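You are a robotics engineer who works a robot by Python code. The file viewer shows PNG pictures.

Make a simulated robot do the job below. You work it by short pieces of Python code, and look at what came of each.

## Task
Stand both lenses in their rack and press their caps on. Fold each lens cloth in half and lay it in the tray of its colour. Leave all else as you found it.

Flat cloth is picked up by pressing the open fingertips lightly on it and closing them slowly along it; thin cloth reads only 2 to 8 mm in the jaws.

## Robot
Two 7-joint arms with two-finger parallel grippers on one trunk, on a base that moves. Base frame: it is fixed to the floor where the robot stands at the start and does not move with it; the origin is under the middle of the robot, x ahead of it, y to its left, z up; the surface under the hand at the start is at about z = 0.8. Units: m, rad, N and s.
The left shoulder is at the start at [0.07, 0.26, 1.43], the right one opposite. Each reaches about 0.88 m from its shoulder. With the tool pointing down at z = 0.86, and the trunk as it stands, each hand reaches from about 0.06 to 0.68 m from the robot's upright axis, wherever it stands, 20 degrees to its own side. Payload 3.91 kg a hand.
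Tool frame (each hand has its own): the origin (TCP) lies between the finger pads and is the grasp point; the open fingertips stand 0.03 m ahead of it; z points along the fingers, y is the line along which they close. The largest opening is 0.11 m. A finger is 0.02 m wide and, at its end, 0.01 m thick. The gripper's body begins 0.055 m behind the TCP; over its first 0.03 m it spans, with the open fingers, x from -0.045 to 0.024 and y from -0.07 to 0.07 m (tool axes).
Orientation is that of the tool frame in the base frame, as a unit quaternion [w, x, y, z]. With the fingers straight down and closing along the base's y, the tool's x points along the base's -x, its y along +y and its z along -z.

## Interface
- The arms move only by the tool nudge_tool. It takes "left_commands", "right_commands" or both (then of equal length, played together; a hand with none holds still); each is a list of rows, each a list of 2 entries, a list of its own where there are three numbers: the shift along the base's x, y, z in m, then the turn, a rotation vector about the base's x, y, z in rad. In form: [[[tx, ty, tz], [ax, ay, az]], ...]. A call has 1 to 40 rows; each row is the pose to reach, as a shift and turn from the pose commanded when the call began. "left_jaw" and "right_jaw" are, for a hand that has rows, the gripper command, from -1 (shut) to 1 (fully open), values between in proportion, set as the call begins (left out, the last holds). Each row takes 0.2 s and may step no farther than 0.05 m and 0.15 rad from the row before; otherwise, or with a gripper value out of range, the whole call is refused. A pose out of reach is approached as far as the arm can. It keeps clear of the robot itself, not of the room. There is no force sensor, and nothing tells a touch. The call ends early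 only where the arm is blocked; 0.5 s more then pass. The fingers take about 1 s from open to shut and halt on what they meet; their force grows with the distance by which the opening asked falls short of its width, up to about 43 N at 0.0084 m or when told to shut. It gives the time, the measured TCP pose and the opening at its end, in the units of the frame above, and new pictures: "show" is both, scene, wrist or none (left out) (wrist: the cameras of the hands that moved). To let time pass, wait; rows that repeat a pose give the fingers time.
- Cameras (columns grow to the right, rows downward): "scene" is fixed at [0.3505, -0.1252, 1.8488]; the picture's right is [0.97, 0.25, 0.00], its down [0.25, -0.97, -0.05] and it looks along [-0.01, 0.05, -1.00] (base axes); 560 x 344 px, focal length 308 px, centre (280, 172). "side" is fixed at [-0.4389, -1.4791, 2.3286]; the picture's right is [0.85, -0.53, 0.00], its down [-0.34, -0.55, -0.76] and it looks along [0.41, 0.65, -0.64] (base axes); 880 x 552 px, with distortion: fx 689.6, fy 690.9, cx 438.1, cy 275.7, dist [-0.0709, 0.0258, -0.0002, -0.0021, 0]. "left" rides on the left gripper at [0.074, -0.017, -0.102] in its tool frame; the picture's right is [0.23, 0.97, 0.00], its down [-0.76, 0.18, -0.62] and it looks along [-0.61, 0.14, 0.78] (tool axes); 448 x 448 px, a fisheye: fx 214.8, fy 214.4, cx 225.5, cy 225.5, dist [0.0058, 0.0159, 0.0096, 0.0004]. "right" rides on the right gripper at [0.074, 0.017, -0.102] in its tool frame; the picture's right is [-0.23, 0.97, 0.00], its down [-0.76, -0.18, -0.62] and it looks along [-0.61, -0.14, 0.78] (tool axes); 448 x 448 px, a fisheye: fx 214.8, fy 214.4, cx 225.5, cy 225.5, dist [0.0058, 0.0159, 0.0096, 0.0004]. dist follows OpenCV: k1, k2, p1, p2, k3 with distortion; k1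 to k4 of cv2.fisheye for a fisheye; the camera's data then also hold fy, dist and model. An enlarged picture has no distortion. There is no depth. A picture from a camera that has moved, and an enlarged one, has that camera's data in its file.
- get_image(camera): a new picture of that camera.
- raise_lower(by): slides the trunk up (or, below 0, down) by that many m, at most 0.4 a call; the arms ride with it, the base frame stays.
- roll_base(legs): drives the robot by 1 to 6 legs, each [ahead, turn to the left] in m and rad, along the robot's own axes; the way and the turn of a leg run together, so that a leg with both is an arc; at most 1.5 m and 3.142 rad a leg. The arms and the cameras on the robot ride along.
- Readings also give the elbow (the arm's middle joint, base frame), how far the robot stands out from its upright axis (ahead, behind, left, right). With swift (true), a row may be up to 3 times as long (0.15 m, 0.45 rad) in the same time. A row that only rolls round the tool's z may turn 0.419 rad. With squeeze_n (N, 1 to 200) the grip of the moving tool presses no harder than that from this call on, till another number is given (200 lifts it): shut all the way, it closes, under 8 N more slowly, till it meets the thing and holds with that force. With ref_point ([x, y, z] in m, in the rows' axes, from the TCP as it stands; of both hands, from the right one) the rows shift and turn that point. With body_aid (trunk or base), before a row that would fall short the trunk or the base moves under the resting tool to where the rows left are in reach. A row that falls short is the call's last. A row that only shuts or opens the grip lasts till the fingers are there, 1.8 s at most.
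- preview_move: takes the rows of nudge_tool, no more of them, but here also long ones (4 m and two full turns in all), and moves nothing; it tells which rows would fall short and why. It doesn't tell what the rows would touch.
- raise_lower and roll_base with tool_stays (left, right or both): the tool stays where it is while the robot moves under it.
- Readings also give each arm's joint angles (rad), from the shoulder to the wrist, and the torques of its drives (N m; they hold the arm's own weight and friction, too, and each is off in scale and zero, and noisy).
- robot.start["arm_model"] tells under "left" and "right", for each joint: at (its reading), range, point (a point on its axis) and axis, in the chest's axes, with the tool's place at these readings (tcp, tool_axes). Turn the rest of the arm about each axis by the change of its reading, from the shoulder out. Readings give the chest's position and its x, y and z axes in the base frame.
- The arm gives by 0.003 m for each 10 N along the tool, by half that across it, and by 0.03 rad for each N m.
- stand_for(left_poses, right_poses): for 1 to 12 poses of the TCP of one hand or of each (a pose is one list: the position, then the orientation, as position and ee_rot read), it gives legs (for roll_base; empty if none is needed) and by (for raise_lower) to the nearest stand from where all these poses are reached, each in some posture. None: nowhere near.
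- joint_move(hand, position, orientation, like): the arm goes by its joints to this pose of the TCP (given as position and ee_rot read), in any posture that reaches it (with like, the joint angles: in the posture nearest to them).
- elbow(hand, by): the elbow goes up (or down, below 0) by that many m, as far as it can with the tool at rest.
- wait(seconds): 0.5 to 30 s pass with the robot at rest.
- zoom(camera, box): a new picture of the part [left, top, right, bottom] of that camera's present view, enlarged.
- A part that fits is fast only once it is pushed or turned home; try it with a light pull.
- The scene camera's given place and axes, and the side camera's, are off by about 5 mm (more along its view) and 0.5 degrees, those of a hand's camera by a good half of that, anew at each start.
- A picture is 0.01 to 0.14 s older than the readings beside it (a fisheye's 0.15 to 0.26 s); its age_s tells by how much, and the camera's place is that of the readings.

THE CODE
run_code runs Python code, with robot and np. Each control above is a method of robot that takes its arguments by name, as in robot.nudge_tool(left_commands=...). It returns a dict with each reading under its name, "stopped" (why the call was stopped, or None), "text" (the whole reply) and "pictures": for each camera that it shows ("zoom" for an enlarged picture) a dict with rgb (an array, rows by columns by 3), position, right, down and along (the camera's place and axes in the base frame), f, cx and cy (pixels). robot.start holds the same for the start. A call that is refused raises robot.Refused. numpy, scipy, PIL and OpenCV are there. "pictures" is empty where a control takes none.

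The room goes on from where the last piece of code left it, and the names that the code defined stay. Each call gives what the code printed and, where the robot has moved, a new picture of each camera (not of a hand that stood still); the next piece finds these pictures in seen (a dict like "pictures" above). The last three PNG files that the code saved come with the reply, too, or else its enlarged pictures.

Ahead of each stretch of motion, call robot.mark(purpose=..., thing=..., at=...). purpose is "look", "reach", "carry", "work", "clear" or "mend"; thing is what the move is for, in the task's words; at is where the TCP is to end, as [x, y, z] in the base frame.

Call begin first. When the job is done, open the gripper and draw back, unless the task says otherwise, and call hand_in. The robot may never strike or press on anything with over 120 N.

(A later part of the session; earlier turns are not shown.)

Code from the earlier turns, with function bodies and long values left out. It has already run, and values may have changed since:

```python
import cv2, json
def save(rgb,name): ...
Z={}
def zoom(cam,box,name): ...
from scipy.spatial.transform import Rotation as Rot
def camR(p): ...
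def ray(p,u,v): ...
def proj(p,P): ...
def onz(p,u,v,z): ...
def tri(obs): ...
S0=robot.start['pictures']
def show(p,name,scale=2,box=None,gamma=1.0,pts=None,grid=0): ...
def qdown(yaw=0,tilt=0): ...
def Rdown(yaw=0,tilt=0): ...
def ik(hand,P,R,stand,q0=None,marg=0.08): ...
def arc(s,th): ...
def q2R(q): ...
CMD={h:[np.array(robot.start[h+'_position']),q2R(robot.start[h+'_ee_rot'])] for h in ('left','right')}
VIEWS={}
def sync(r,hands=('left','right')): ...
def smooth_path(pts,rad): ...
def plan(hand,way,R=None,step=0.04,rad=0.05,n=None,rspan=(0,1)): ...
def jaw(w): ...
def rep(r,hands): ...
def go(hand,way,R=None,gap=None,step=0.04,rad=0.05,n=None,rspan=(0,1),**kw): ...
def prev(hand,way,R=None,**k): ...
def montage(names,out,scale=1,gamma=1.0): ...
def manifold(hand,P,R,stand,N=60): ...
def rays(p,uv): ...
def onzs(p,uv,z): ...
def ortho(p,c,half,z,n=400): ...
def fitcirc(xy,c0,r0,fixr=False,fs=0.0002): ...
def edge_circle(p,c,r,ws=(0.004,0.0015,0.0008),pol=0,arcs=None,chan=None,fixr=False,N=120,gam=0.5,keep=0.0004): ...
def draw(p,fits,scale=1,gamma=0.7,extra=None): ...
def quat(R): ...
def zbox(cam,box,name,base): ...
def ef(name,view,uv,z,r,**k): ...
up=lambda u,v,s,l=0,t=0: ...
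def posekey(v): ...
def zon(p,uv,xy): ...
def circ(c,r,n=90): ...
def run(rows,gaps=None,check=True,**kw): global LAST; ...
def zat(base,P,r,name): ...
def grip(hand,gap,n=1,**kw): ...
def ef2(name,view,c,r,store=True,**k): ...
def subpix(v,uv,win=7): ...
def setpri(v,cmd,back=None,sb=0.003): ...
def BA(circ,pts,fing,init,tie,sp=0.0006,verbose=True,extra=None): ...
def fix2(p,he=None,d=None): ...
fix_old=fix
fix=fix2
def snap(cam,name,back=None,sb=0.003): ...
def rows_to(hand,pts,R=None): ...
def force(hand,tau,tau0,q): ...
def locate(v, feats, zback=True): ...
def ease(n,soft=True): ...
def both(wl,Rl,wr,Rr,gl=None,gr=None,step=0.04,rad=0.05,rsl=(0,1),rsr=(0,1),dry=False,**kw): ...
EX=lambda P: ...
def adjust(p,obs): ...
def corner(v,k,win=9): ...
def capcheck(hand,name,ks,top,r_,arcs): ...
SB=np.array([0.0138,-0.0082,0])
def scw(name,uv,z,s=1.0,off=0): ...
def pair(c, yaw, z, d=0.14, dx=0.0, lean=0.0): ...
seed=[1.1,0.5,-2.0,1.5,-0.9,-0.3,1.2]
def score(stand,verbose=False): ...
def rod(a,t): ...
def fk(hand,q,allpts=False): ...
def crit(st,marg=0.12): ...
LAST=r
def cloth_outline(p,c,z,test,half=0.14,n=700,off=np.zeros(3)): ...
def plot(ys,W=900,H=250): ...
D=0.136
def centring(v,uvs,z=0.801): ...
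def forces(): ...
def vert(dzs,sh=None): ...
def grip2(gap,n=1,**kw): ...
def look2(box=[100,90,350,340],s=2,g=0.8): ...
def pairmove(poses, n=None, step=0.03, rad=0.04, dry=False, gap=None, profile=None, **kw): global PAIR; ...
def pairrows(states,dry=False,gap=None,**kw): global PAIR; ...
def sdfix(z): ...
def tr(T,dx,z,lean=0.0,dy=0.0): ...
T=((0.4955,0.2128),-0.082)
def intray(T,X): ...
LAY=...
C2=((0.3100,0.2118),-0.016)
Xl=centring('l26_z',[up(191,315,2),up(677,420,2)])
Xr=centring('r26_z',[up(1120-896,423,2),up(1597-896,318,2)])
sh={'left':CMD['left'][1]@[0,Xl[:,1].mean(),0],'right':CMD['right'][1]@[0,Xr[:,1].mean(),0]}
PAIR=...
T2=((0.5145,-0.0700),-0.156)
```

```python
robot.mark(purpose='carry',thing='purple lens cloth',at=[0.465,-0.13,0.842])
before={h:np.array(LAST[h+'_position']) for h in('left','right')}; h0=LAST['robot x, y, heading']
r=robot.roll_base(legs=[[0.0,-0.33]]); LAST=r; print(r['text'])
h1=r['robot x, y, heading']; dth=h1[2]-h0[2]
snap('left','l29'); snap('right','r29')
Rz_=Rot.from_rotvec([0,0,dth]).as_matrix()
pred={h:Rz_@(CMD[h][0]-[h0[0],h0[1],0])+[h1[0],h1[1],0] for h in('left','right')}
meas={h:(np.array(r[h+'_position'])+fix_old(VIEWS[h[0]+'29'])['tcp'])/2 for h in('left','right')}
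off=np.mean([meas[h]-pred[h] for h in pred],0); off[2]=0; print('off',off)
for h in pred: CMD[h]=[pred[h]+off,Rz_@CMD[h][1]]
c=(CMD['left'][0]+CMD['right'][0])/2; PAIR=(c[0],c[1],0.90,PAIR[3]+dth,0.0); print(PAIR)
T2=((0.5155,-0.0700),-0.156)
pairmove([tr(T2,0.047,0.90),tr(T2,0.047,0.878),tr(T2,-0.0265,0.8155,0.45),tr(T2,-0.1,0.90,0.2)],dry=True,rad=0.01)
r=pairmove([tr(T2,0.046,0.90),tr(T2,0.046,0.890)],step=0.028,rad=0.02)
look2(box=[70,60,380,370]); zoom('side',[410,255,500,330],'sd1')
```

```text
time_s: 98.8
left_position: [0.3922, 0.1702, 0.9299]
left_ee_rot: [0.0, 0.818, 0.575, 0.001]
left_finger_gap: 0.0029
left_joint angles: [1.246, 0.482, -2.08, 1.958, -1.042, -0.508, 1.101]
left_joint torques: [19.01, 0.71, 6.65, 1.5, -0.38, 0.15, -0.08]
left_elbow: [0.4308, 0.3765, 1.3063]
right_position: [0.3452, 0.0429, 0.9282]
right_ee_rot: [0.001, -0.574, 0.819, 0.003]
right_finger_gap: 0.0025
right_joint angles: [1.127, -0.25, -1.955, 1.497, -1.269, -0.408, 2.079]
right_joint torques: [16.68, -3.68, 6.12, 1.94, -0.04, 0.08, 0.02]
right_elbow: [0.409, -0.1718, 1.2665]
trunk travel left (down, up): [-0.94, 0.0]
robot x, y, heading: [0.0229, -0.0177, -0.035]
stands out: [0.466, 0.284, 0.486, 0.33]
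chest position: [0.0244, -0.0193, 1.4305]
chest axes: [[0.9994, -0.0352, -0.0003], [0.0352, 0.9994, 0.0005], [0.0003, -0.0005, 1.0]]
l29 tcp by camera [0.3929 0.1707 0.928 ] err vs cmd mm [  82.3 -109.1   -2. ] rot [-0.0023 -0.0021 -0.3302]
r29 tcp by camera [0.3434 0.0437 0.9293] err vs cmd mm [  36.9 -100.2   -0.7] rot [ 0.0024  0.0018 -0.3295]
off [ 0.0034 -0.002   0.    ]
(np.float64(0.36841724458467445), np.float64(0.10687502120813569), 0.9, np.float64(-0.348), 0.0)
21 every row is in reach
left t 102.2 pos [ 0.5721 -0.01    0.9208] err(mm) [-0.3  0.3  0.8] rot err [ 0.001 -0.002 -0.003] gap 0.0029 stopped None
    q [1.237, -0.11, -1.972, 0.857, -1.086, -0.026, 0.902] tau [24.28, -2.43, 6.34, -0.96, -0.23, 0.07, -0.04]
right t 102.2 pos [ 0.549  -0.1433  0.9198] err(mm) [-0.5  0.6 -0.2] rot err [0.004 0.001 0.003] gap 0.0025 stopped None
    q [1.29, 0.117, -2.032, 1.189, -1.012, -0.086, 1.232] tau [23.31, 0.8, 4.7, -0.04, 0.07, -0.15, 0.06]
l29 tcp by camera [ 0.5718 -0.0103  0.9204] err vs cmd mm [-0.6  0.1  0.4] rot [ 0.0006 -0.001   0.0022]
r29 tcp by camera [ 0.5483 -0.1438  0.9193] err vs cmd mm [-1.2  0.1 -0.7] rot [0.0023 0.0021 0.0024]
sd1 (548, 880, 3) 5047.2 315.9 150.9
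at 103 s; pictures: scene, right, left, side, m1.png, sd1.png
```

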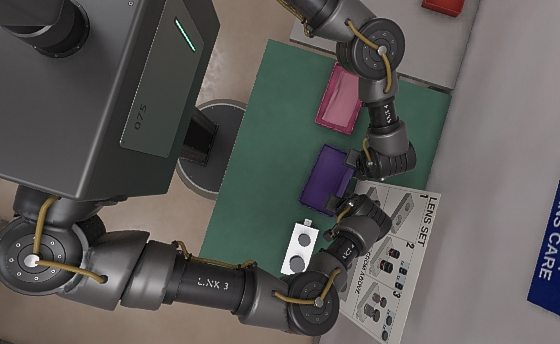

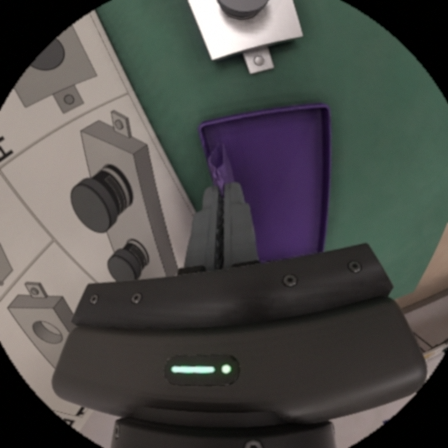

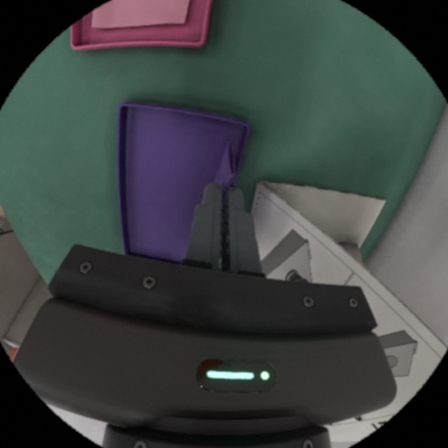

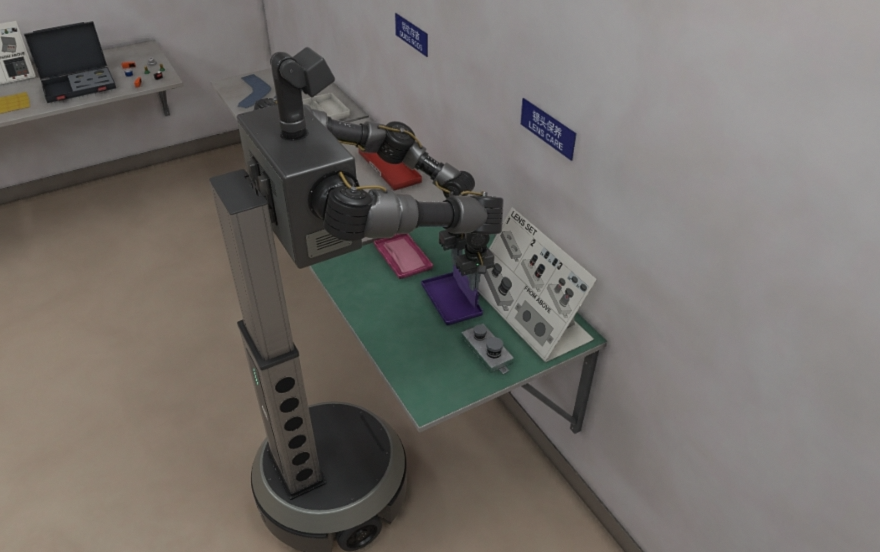

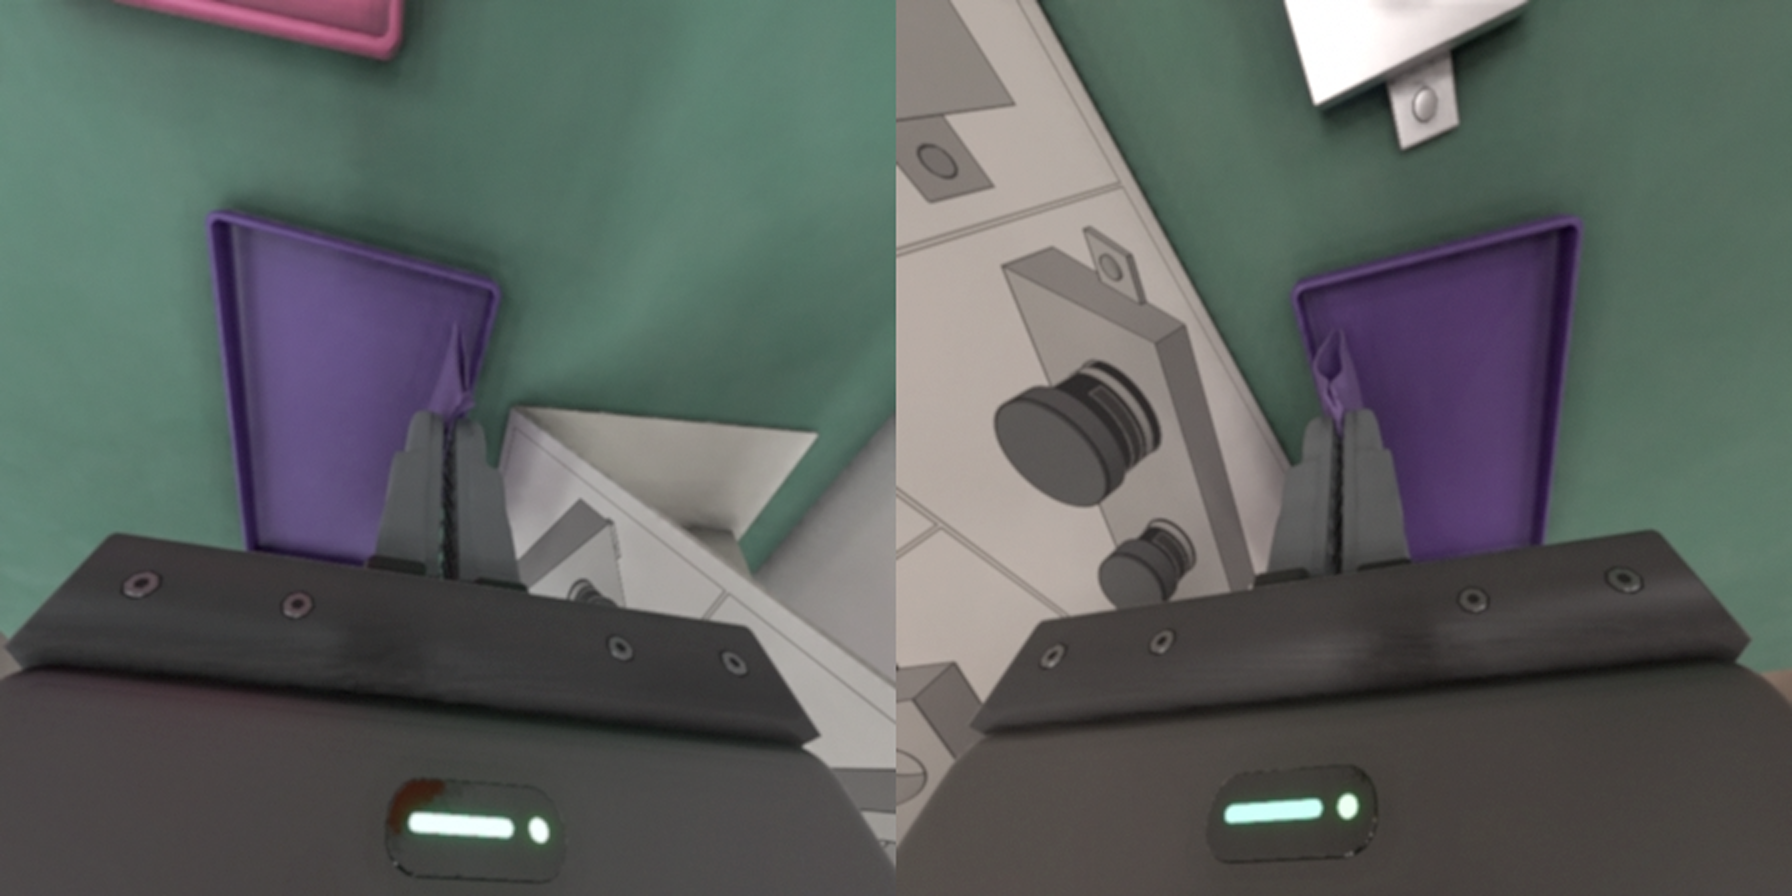

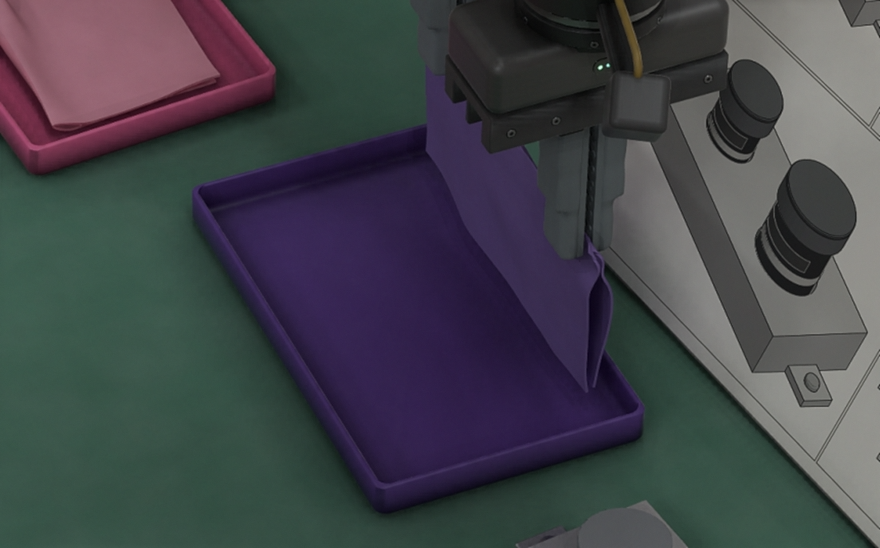

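```python
Lz,Rz=fix('l29_z'),fix('r29_z')
RC=[intray(T2,onz(p,*up(*uv,2),0.815)) for p,uv in [(Lz,(206,209)),(Lz,(503,283)),(Rz,(1290-896,286)),(Rz,(1582-896,213))]]; print(np.array(RC),np.mean(RC,0))
S1=sdfix(Z['sd1'])
e1=intray(T2,tri([(S1,587,392),(Rz,*up(1343-896,326,2))])[0]); e2=intray(T2,tri([(S1,427,152),(Lz,*up(455,320,2))])[0]); print(e1,e2)
if max(e1[0],e2[0])<0.054 and abs(np.mean(RC,0)[0])<0.005:
    LAY2=[(0.047,0.884,0.0)]+[(a,b+0.0005,c_) for a,b,c_ in LAY[1:-2]]+[(-0.0245,0.817,0.45),(-0.026,0.8155,0.45)]
    r=pairrows([tr(T2,*s) for s in LAY2])
    look2(box=[70,60,380,370]); zoom('side',[410,255,500,330],'sd1')
```

```text
[[-0.0656  0.1096  0.815 ]
 [ 0.0635  0.1108  0.815 ]
 [ 0.0616 -0.1085  0.815 ]
 [-0.0664 -0.1077  0.815 ]] [-0.0017  0.001   0.815 ]
[ 0.0423 -0.0874  0.8189] [0.0462 0.0908 0.8182]
left t 105.7 pos [0.4881 0.003  0.8419] err(mm) [-0.2  0.1 -0.6] rot err [ 0.002 -0.006 -0.   ] gap 0.0029 stopped None
    q [1.066, 0.047, -2.162, 1.388, -0.674, -0.813, 1.114] tau [20.33, -2.36, 6.36, 0.34, 0.02, -0.19, -0.11]
right t 105.7 pos [ 0.4661 -0.1313  0.8428] err(mm) [ 0.6 -0.6  0.3] rot err [0.003 0.003 0.004] gap 0.0025 stopped None
    q [1.068, 0.117, -2.176, 1.482, -0.803, -0.887, 1.44] tau [18.08, 0.36, 3.72, 1.27, -0.02, -0.46, 0.03]
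l30 tcp by camera [0.4882 0.0018 0.842 ] err vs cmd mm [-0.1 -1.1 -0.5] rot [-0.     -0.004   0.0001]
r30 tcp by camera [ 0.4649 -0.1302  0.8405] err vs cmd mm [-0.6  0.5 -2. ] rot [0.0013 0.0064 0.0026]
sd1 (548, 880, 3) 5047.2 315.9 150.9
at 106 s; pictures: scene, right, left, side, m1.png, sd1.png
```

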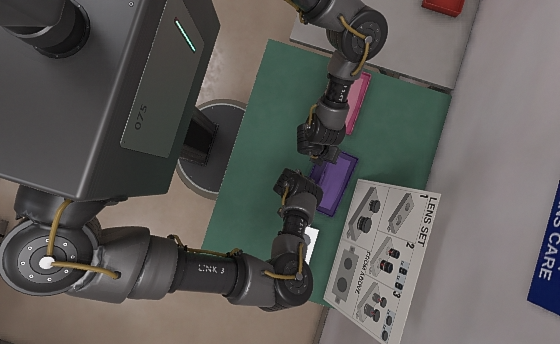

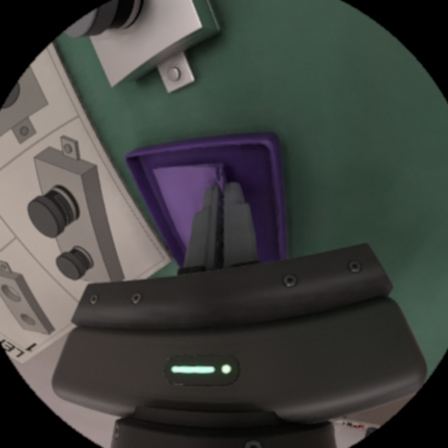

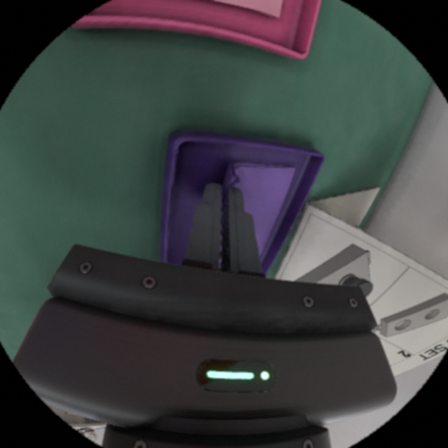

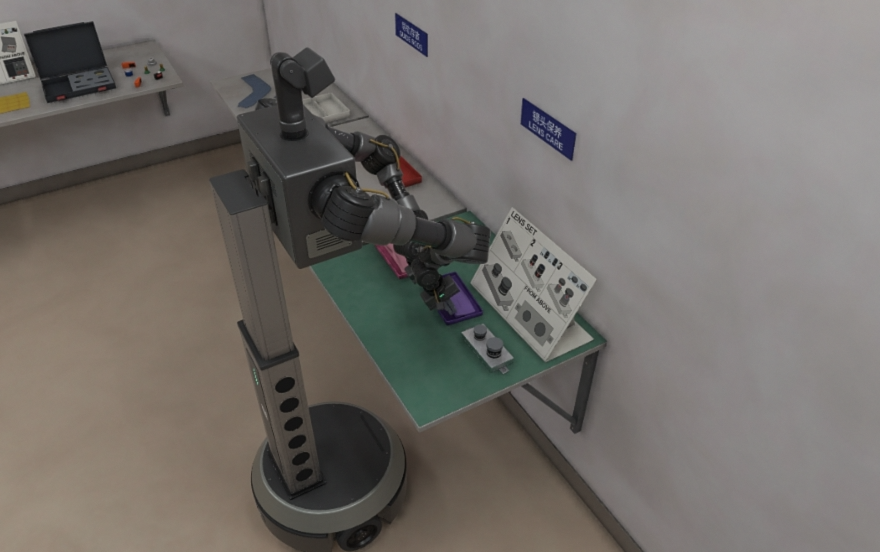

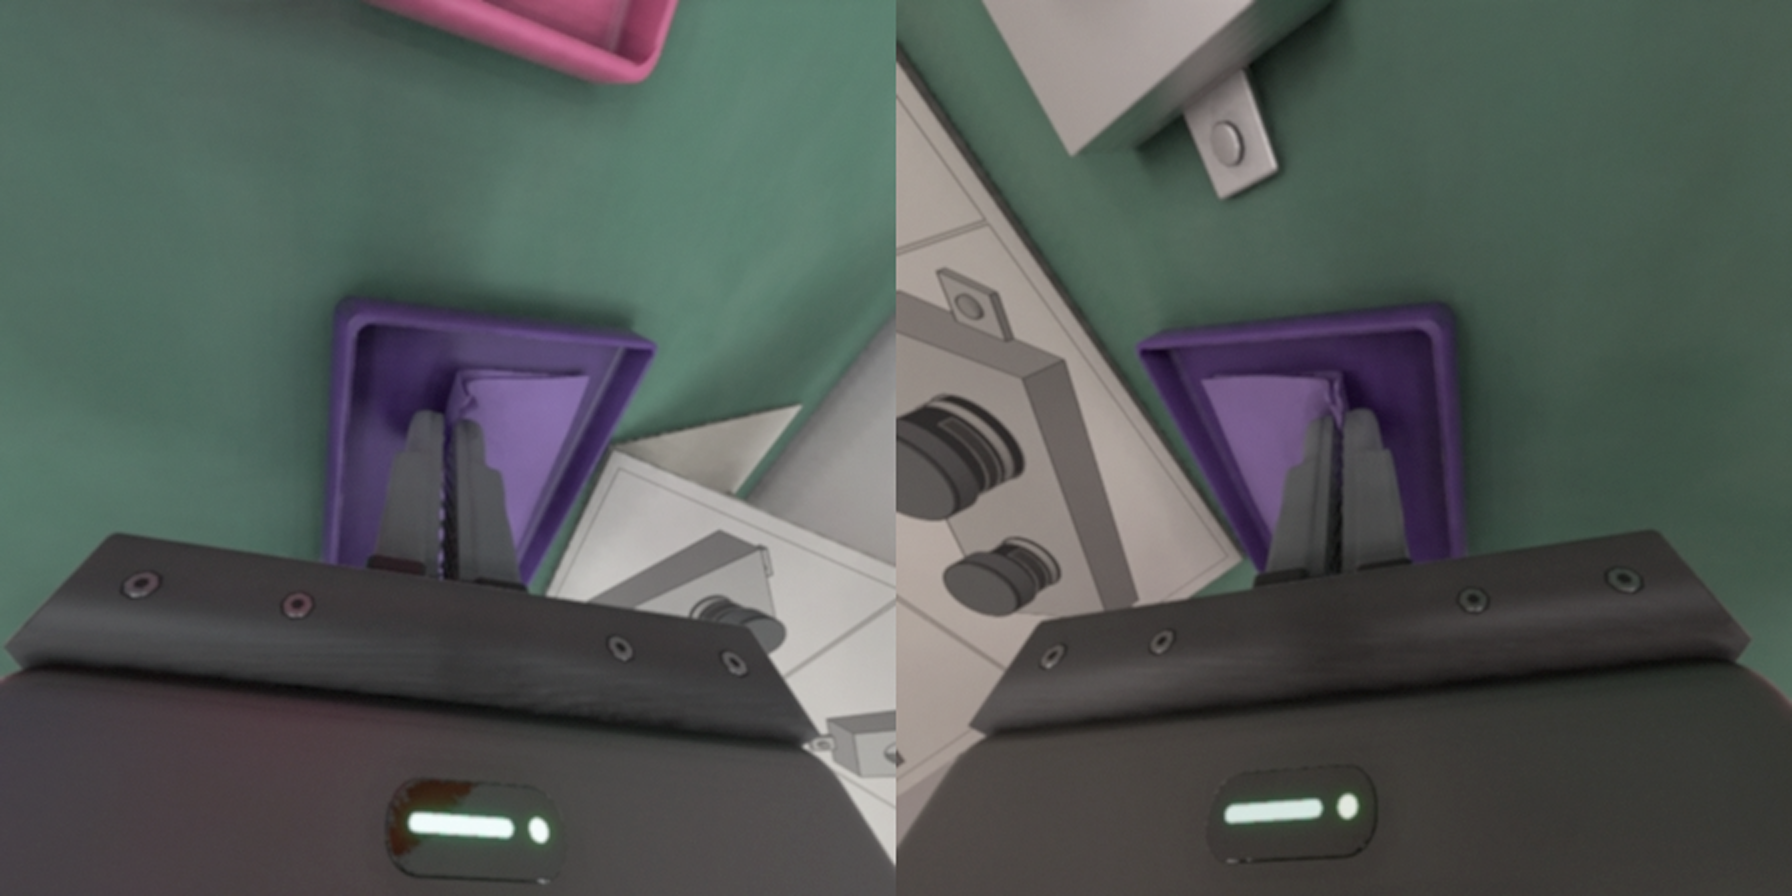

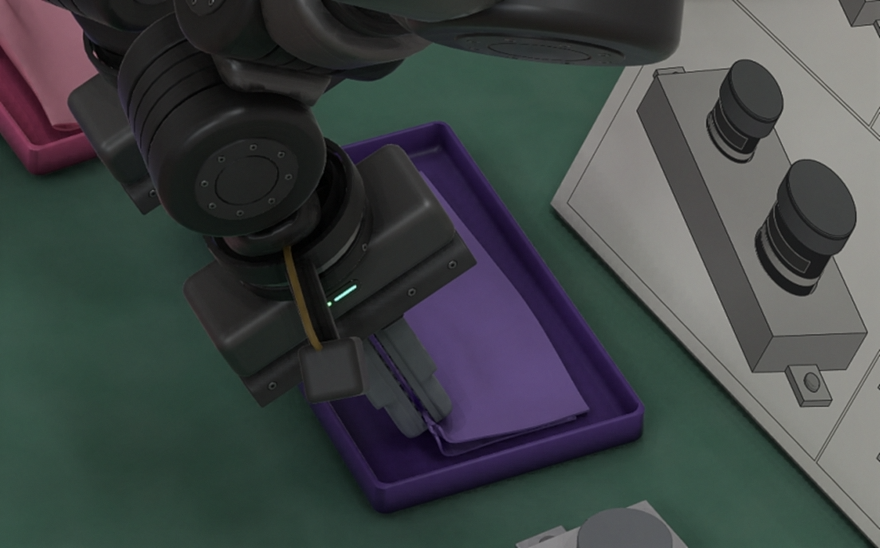

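```python
robot.mark(purpose='clear',thing='purple lens cloth',at=[0.435,-0.127,0.888])
r=grip2(0.016)
r=pairmove([tr(T2,-0.037,0.825,0.45),tr(T2,-0.057,0.86,0.35)],step=0.012,rad=0.01)
a,b=look2(box=[70,60,380,370]); zoom('side',[410,255,500,330],'sd1')
zbox('left',[195,125,315,245],'a',VIEWS[a]); zbox('right',[140,125,260,245],'b',VIEWS[b]); montage(['a','b'],'m2',1.8,gamma=0.8)
```

```text
left t 106.4 pos [0.4876 0.003  0.8416] err(mm) [-0.7  0.1 -0.9] rot err [ 0.002 -0.006 -0.   ] gap 0.0158 stopped None
    q [1.065, 0.045, -2.162, 1.388, -0.674, -0.815, 1.114] tau [19.56, -3.29, 6.84, 1.56, 0.18, -0.28, -0.03]
right t 106.4 pos [ 0.4662 -0.1318  0.8426] err(mm) [ 0.7 -1.1  0.1] rot err [0.003 0.003 0.004] gap 0.0166 stopped None
    q [1.068, 0.117, -2.178, 1.482, -0.801, -0.885, 1.438] tau [18.39, -1.25, 4.32, 1.6, 0.21, -0.5, 0.12]
left t 108.5 pos [0.4594 0.0076 0.8881] err(mm) [-1.   0.3 -0.1] rot err [-0.002 -0.002 -0.003] gap 0.0158 stopped None
    q [1.117, 0.089, -2.046, 1.573, -0.941, -0.792, 1.285] tau [19.65, -2.72, 7.76, 1.4, 0.17, -0.07, -0.18]
right t 108.5 pos [ 0.4379 -0.1267  0.8887] err(mm) [ 0.3 -0.4  0.5] rot err [ 0.001 -0.001  0.004] gap 0.0166 stopped None
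    q [1.105, 0.155, -2.046, 1.669, -1.079, -0.86, 1.62] tau [19.35, -0.79, 5.33, 2.34, -0.01, -0.31, 0.12]
l31 tcp by camera [0.4612 0.0075 0.8866] err vs cmd mm [ 0.8  0.3 -1.5] rot [-0.0041 -0.0007 -0.0002]
r31 tcp by camera [ 0.4357 -0.1255  0.8893] err vs cmd mm [-1.9  0.9  1.2] rot [0.0021 0.0011 0.0052]
sd1 (548, 880, 3) 5047.2 315.9 150.9
at 109 s; pictures: scene, right, left, side, m1.png, sd1.png, m2.png
```

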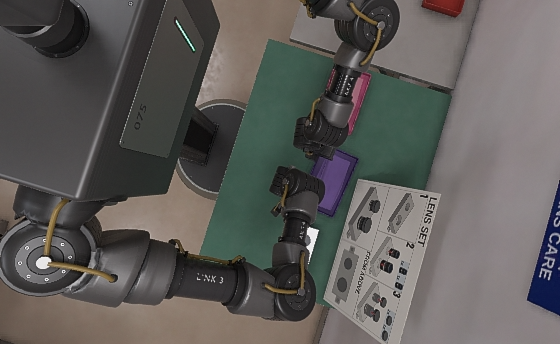

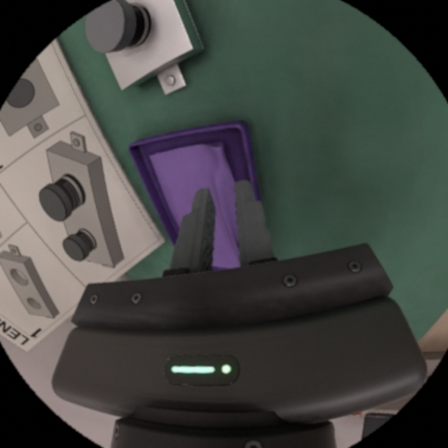

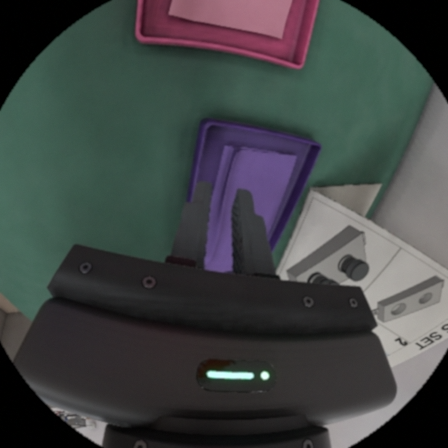

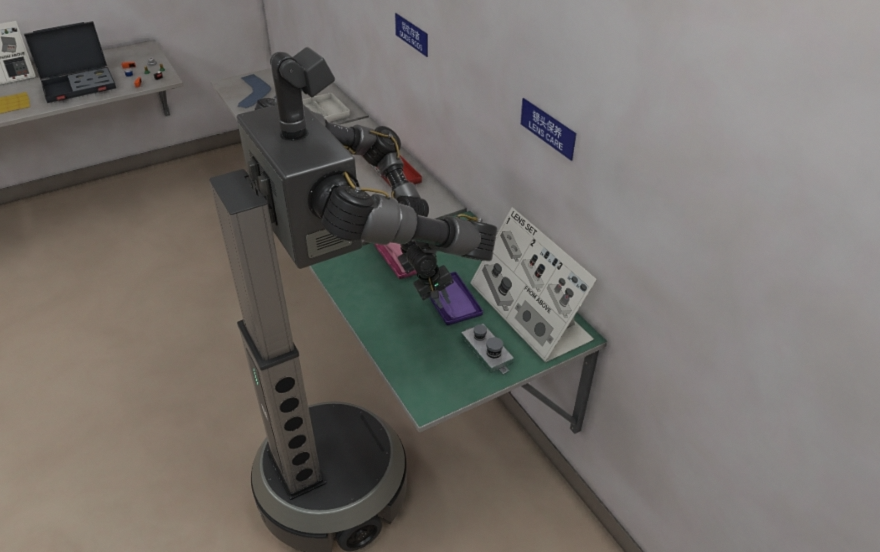

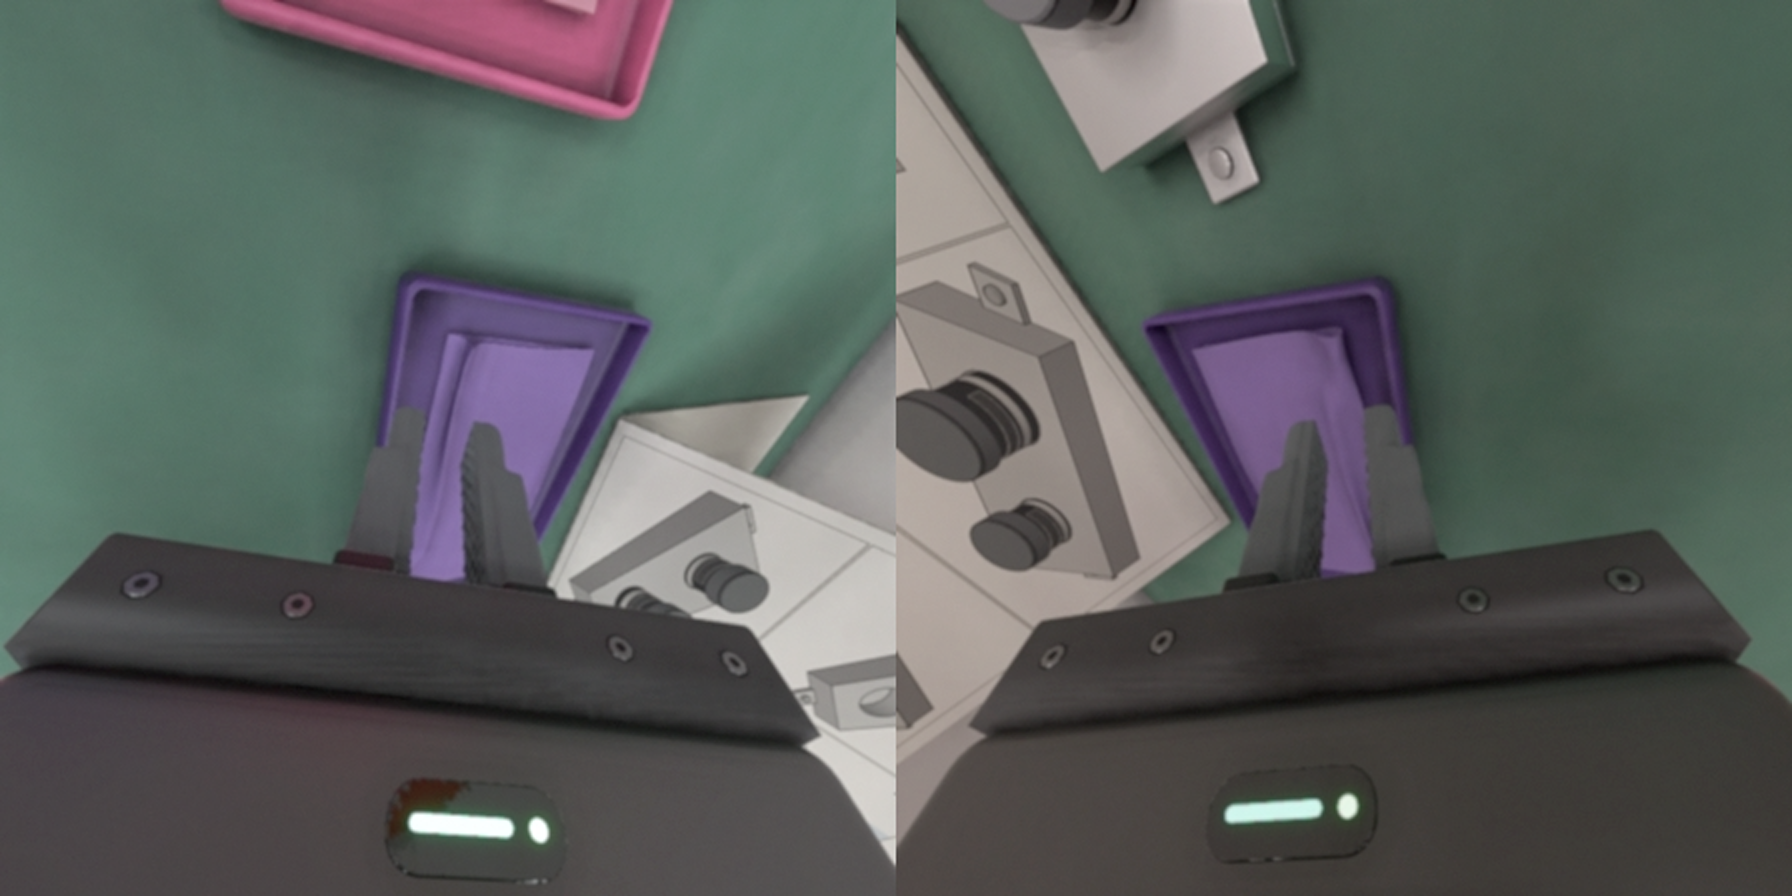

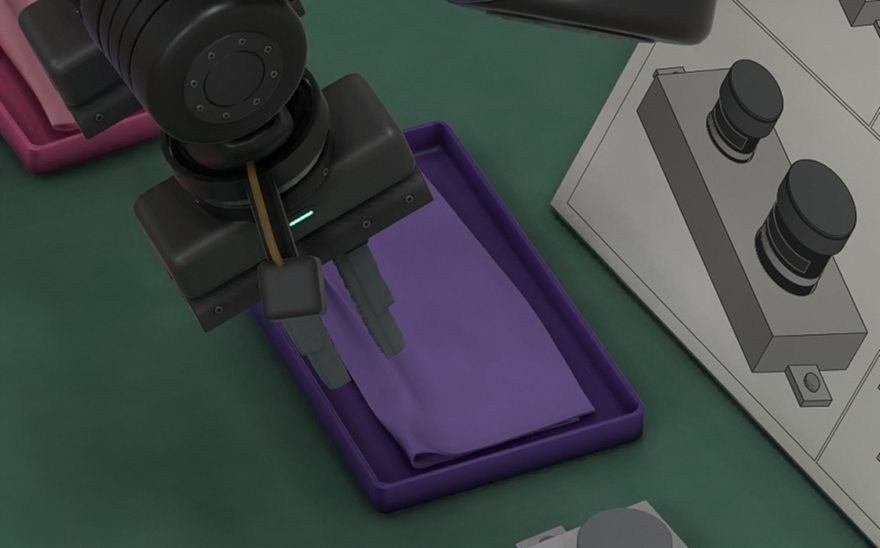

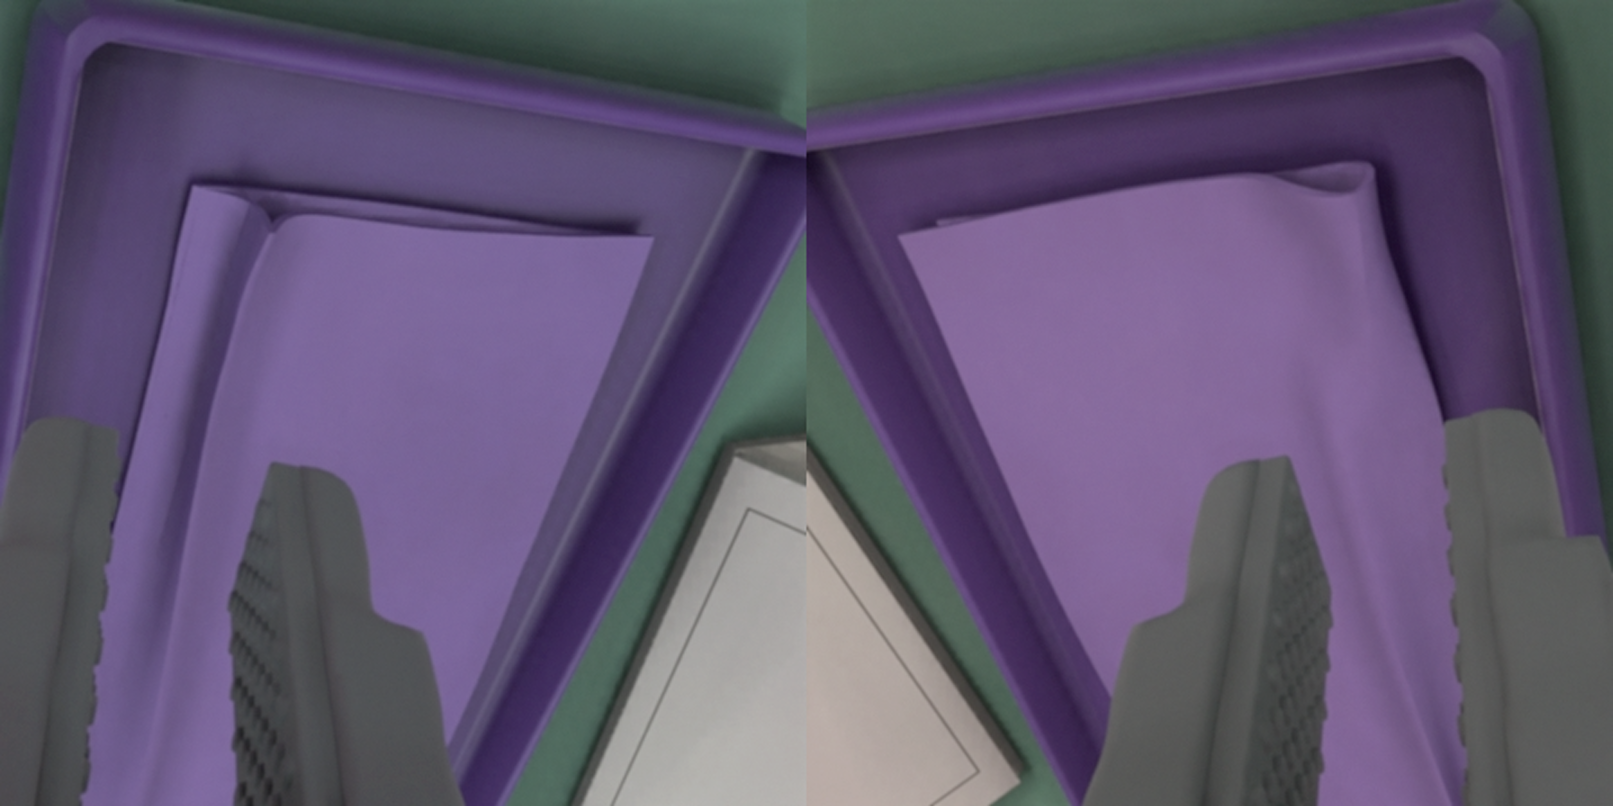

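```python
wl=[(0.40,0.06,0.94),(0.30,0.22,0.97)]; wr=[(0.38,-0.15,0.94),(0.29,-0.27,0.97)]
both(wl,Rdown(-1.3),wr,Rdown(1.2),dry=True)
robot.mark(purpose='clear',thing='purple lens cloth',at=[0.29,-0.27,0.97])
r=both(wl,Rdown(-1.3),wr,Rdown(1.2),gl=0.11,gr=0.11)
zoom('scene',[280,55,390,225],'f1'); zoom('side',[365,225,525,385],'f2'); zoom('side',[455,315,525,378],'f3')
```

```text
11 every row is in reach
left t 111.1 pos [0.2988 0.2211 0.9685] err(mm) [-1.2  1.1 -1.5] rot err [-0.002  0.001  0.003] gap 0.1098 stopped None
    q [1.206, 0.623, -2.094, 2.334, -1.206, -0.717, 1.965] tau [14.98, 0.73, 5.34, 2.72, -0.14, 0.3, -0.1]
right t 111.1 pos [ 0.2887 -0.2711  0.9697] err(mm) [-1.3 -1.1 -0.3] rot err [0.002 0.001 0.005] gap 0.1094 stopped None
    q [1.248, 0.585, -2.142, 2.314, -1.157, -0.698, 1.988] tau [15.36, 2.66, 3.46, 3.43, 0.09, -0.05, 0.05]
f1 (344, 560, 3) 622.9 168.7 236.8
f2 (548, 880, 3) 2360.9 415.9 173.4
f3 (548, 880, 3) 5985.5 -12.4 -340.9
at 111 s; pictures: scene, right, left, side, f1.png, f2.png, f3.png
```

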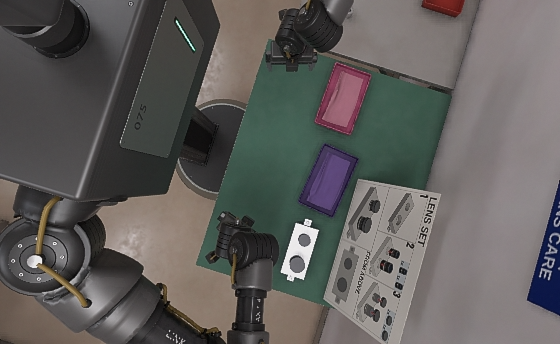

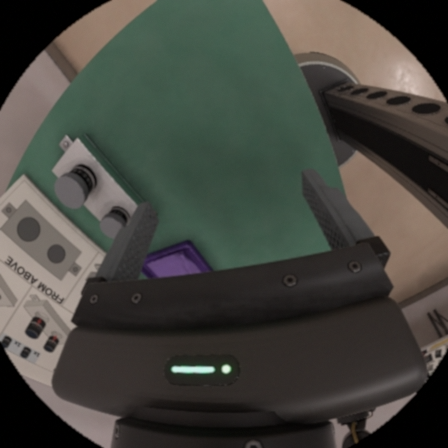

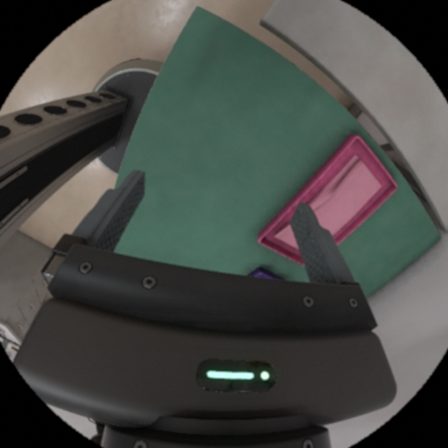

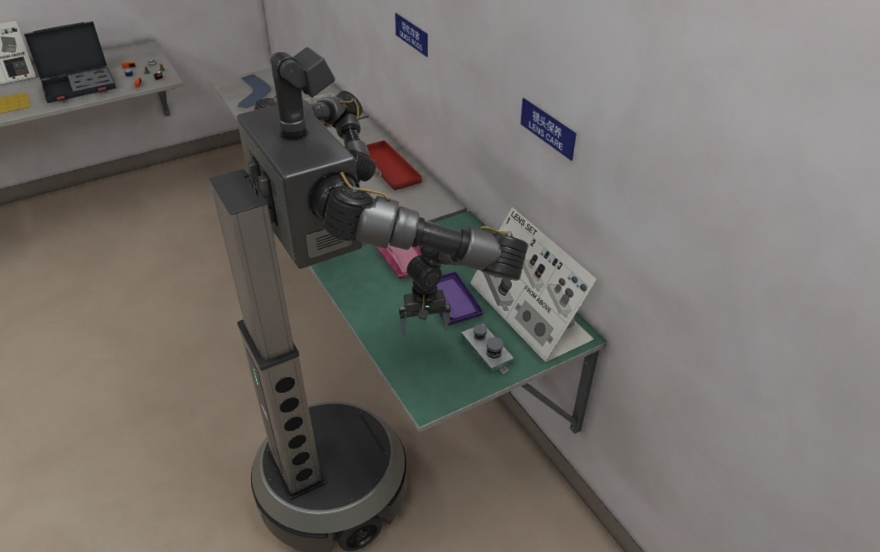

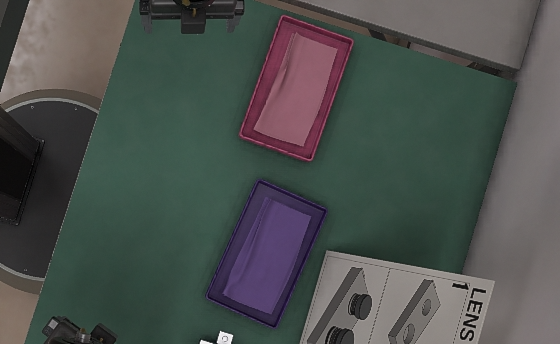

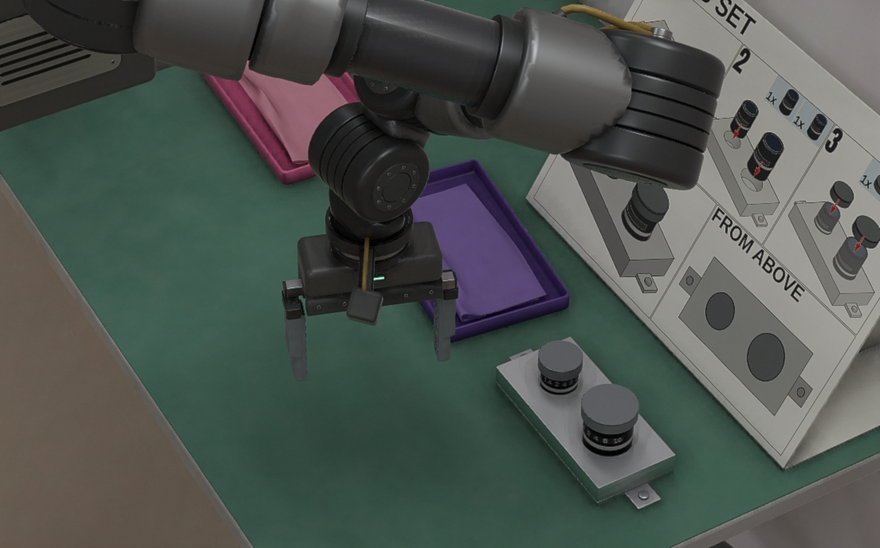

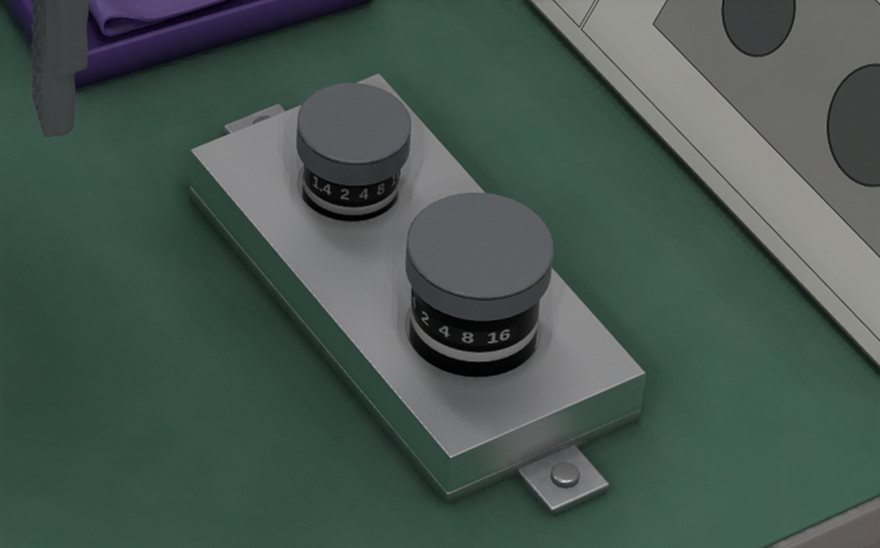

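```python
zoom('scene',[305,58,380,138],'g1'); zoom('scene',[290,140,370,220],'g2')
def traypic(z,T):
    (cx,cy),yaw=T; u=np.linspace(-0.08,0.08,400); v=np.linspace(0.125,-0.125,625); U,V=np.meshgrid(u,v)
    P=np.c_[cx+U.ravel()*np.cos(yaw)-V.ravel()*np.sin(yaw),cy+U.ravel()*np.sin(yaw)+V.ravel()*np.cos(yaw),np.full(U.size,0.807)]-SB
    uv=proj(z,P); return cv2.remap(z['rgb'],uv[:,0].reshape(U.shape).astype(np.float32),uv[:,1].reshape(U.shape).astype(np.float32),cv2.INTER_CUBIC)
now=robot.get_image(camera='scene')['pictures']['scene']['rgb']
diff=np.clip(np.abs(now.astype(int)-S0['scene']['rgb'].astype(int))*3,0,255).astype(np.uint8)
montage([traypic(Z['g1'],T),traypic(Z['g2'],T2)],'m1',1.3,gamma=0.75); montage([diff],'m2',2)
snap('left','lf'); zbox('left',[305,135,400,230],'a',VIEWS['lf']); montage(['a'],'m3',1.6)
```

```text
g1 (344, 560, 3) 1323.6 11.2 490.2
g2 (344, 560, 3) 1323.6 65.0 137.6
lf tcp by camera [0.3009 0.2205 0.9704] err vs cmd mm [0.9 0.5 0.4] rot [-0.0022  0.0007  0.004 ]
at 111 s; pictures: m1.png, m2.png, m3.png
```

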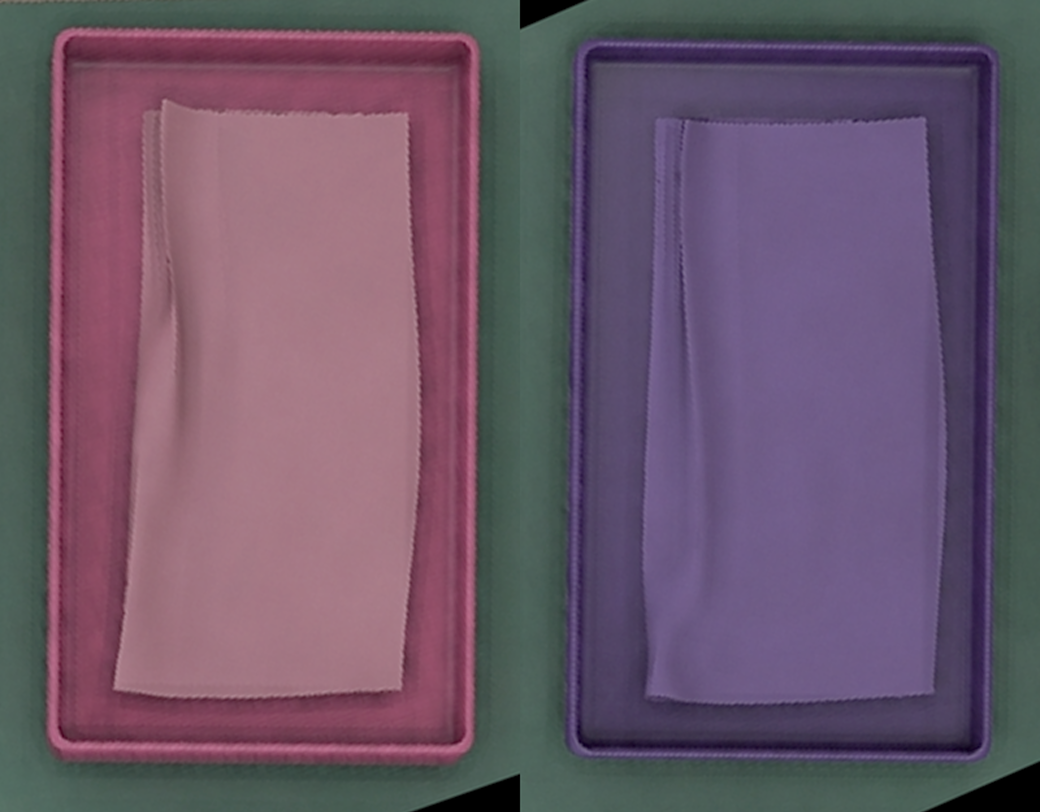

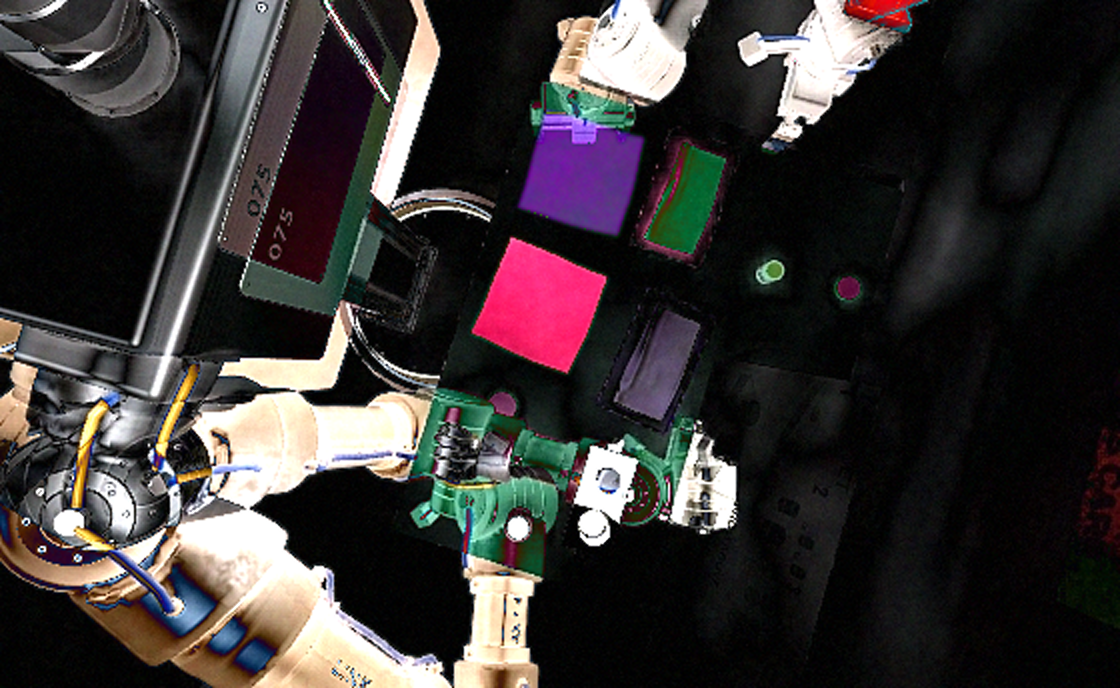

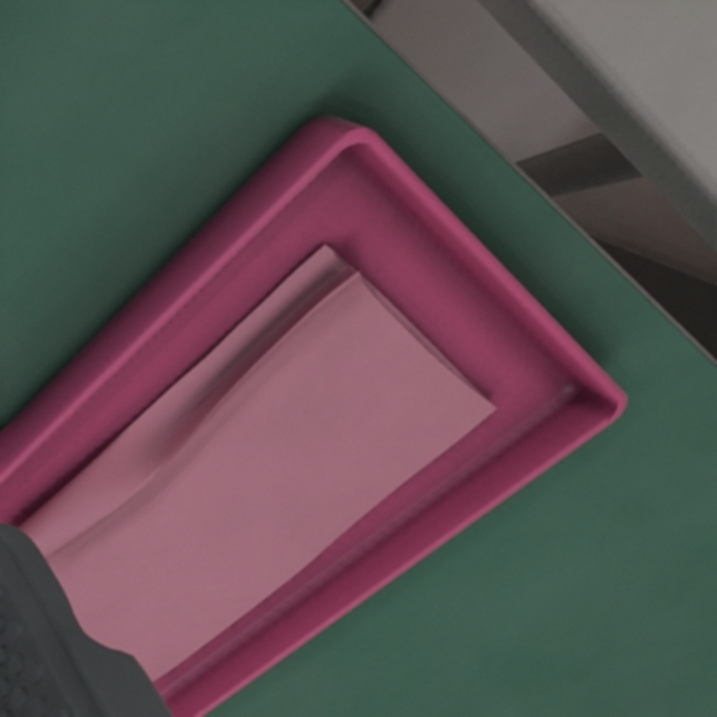

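Request:
hand_in()

```text
Handed in.
```

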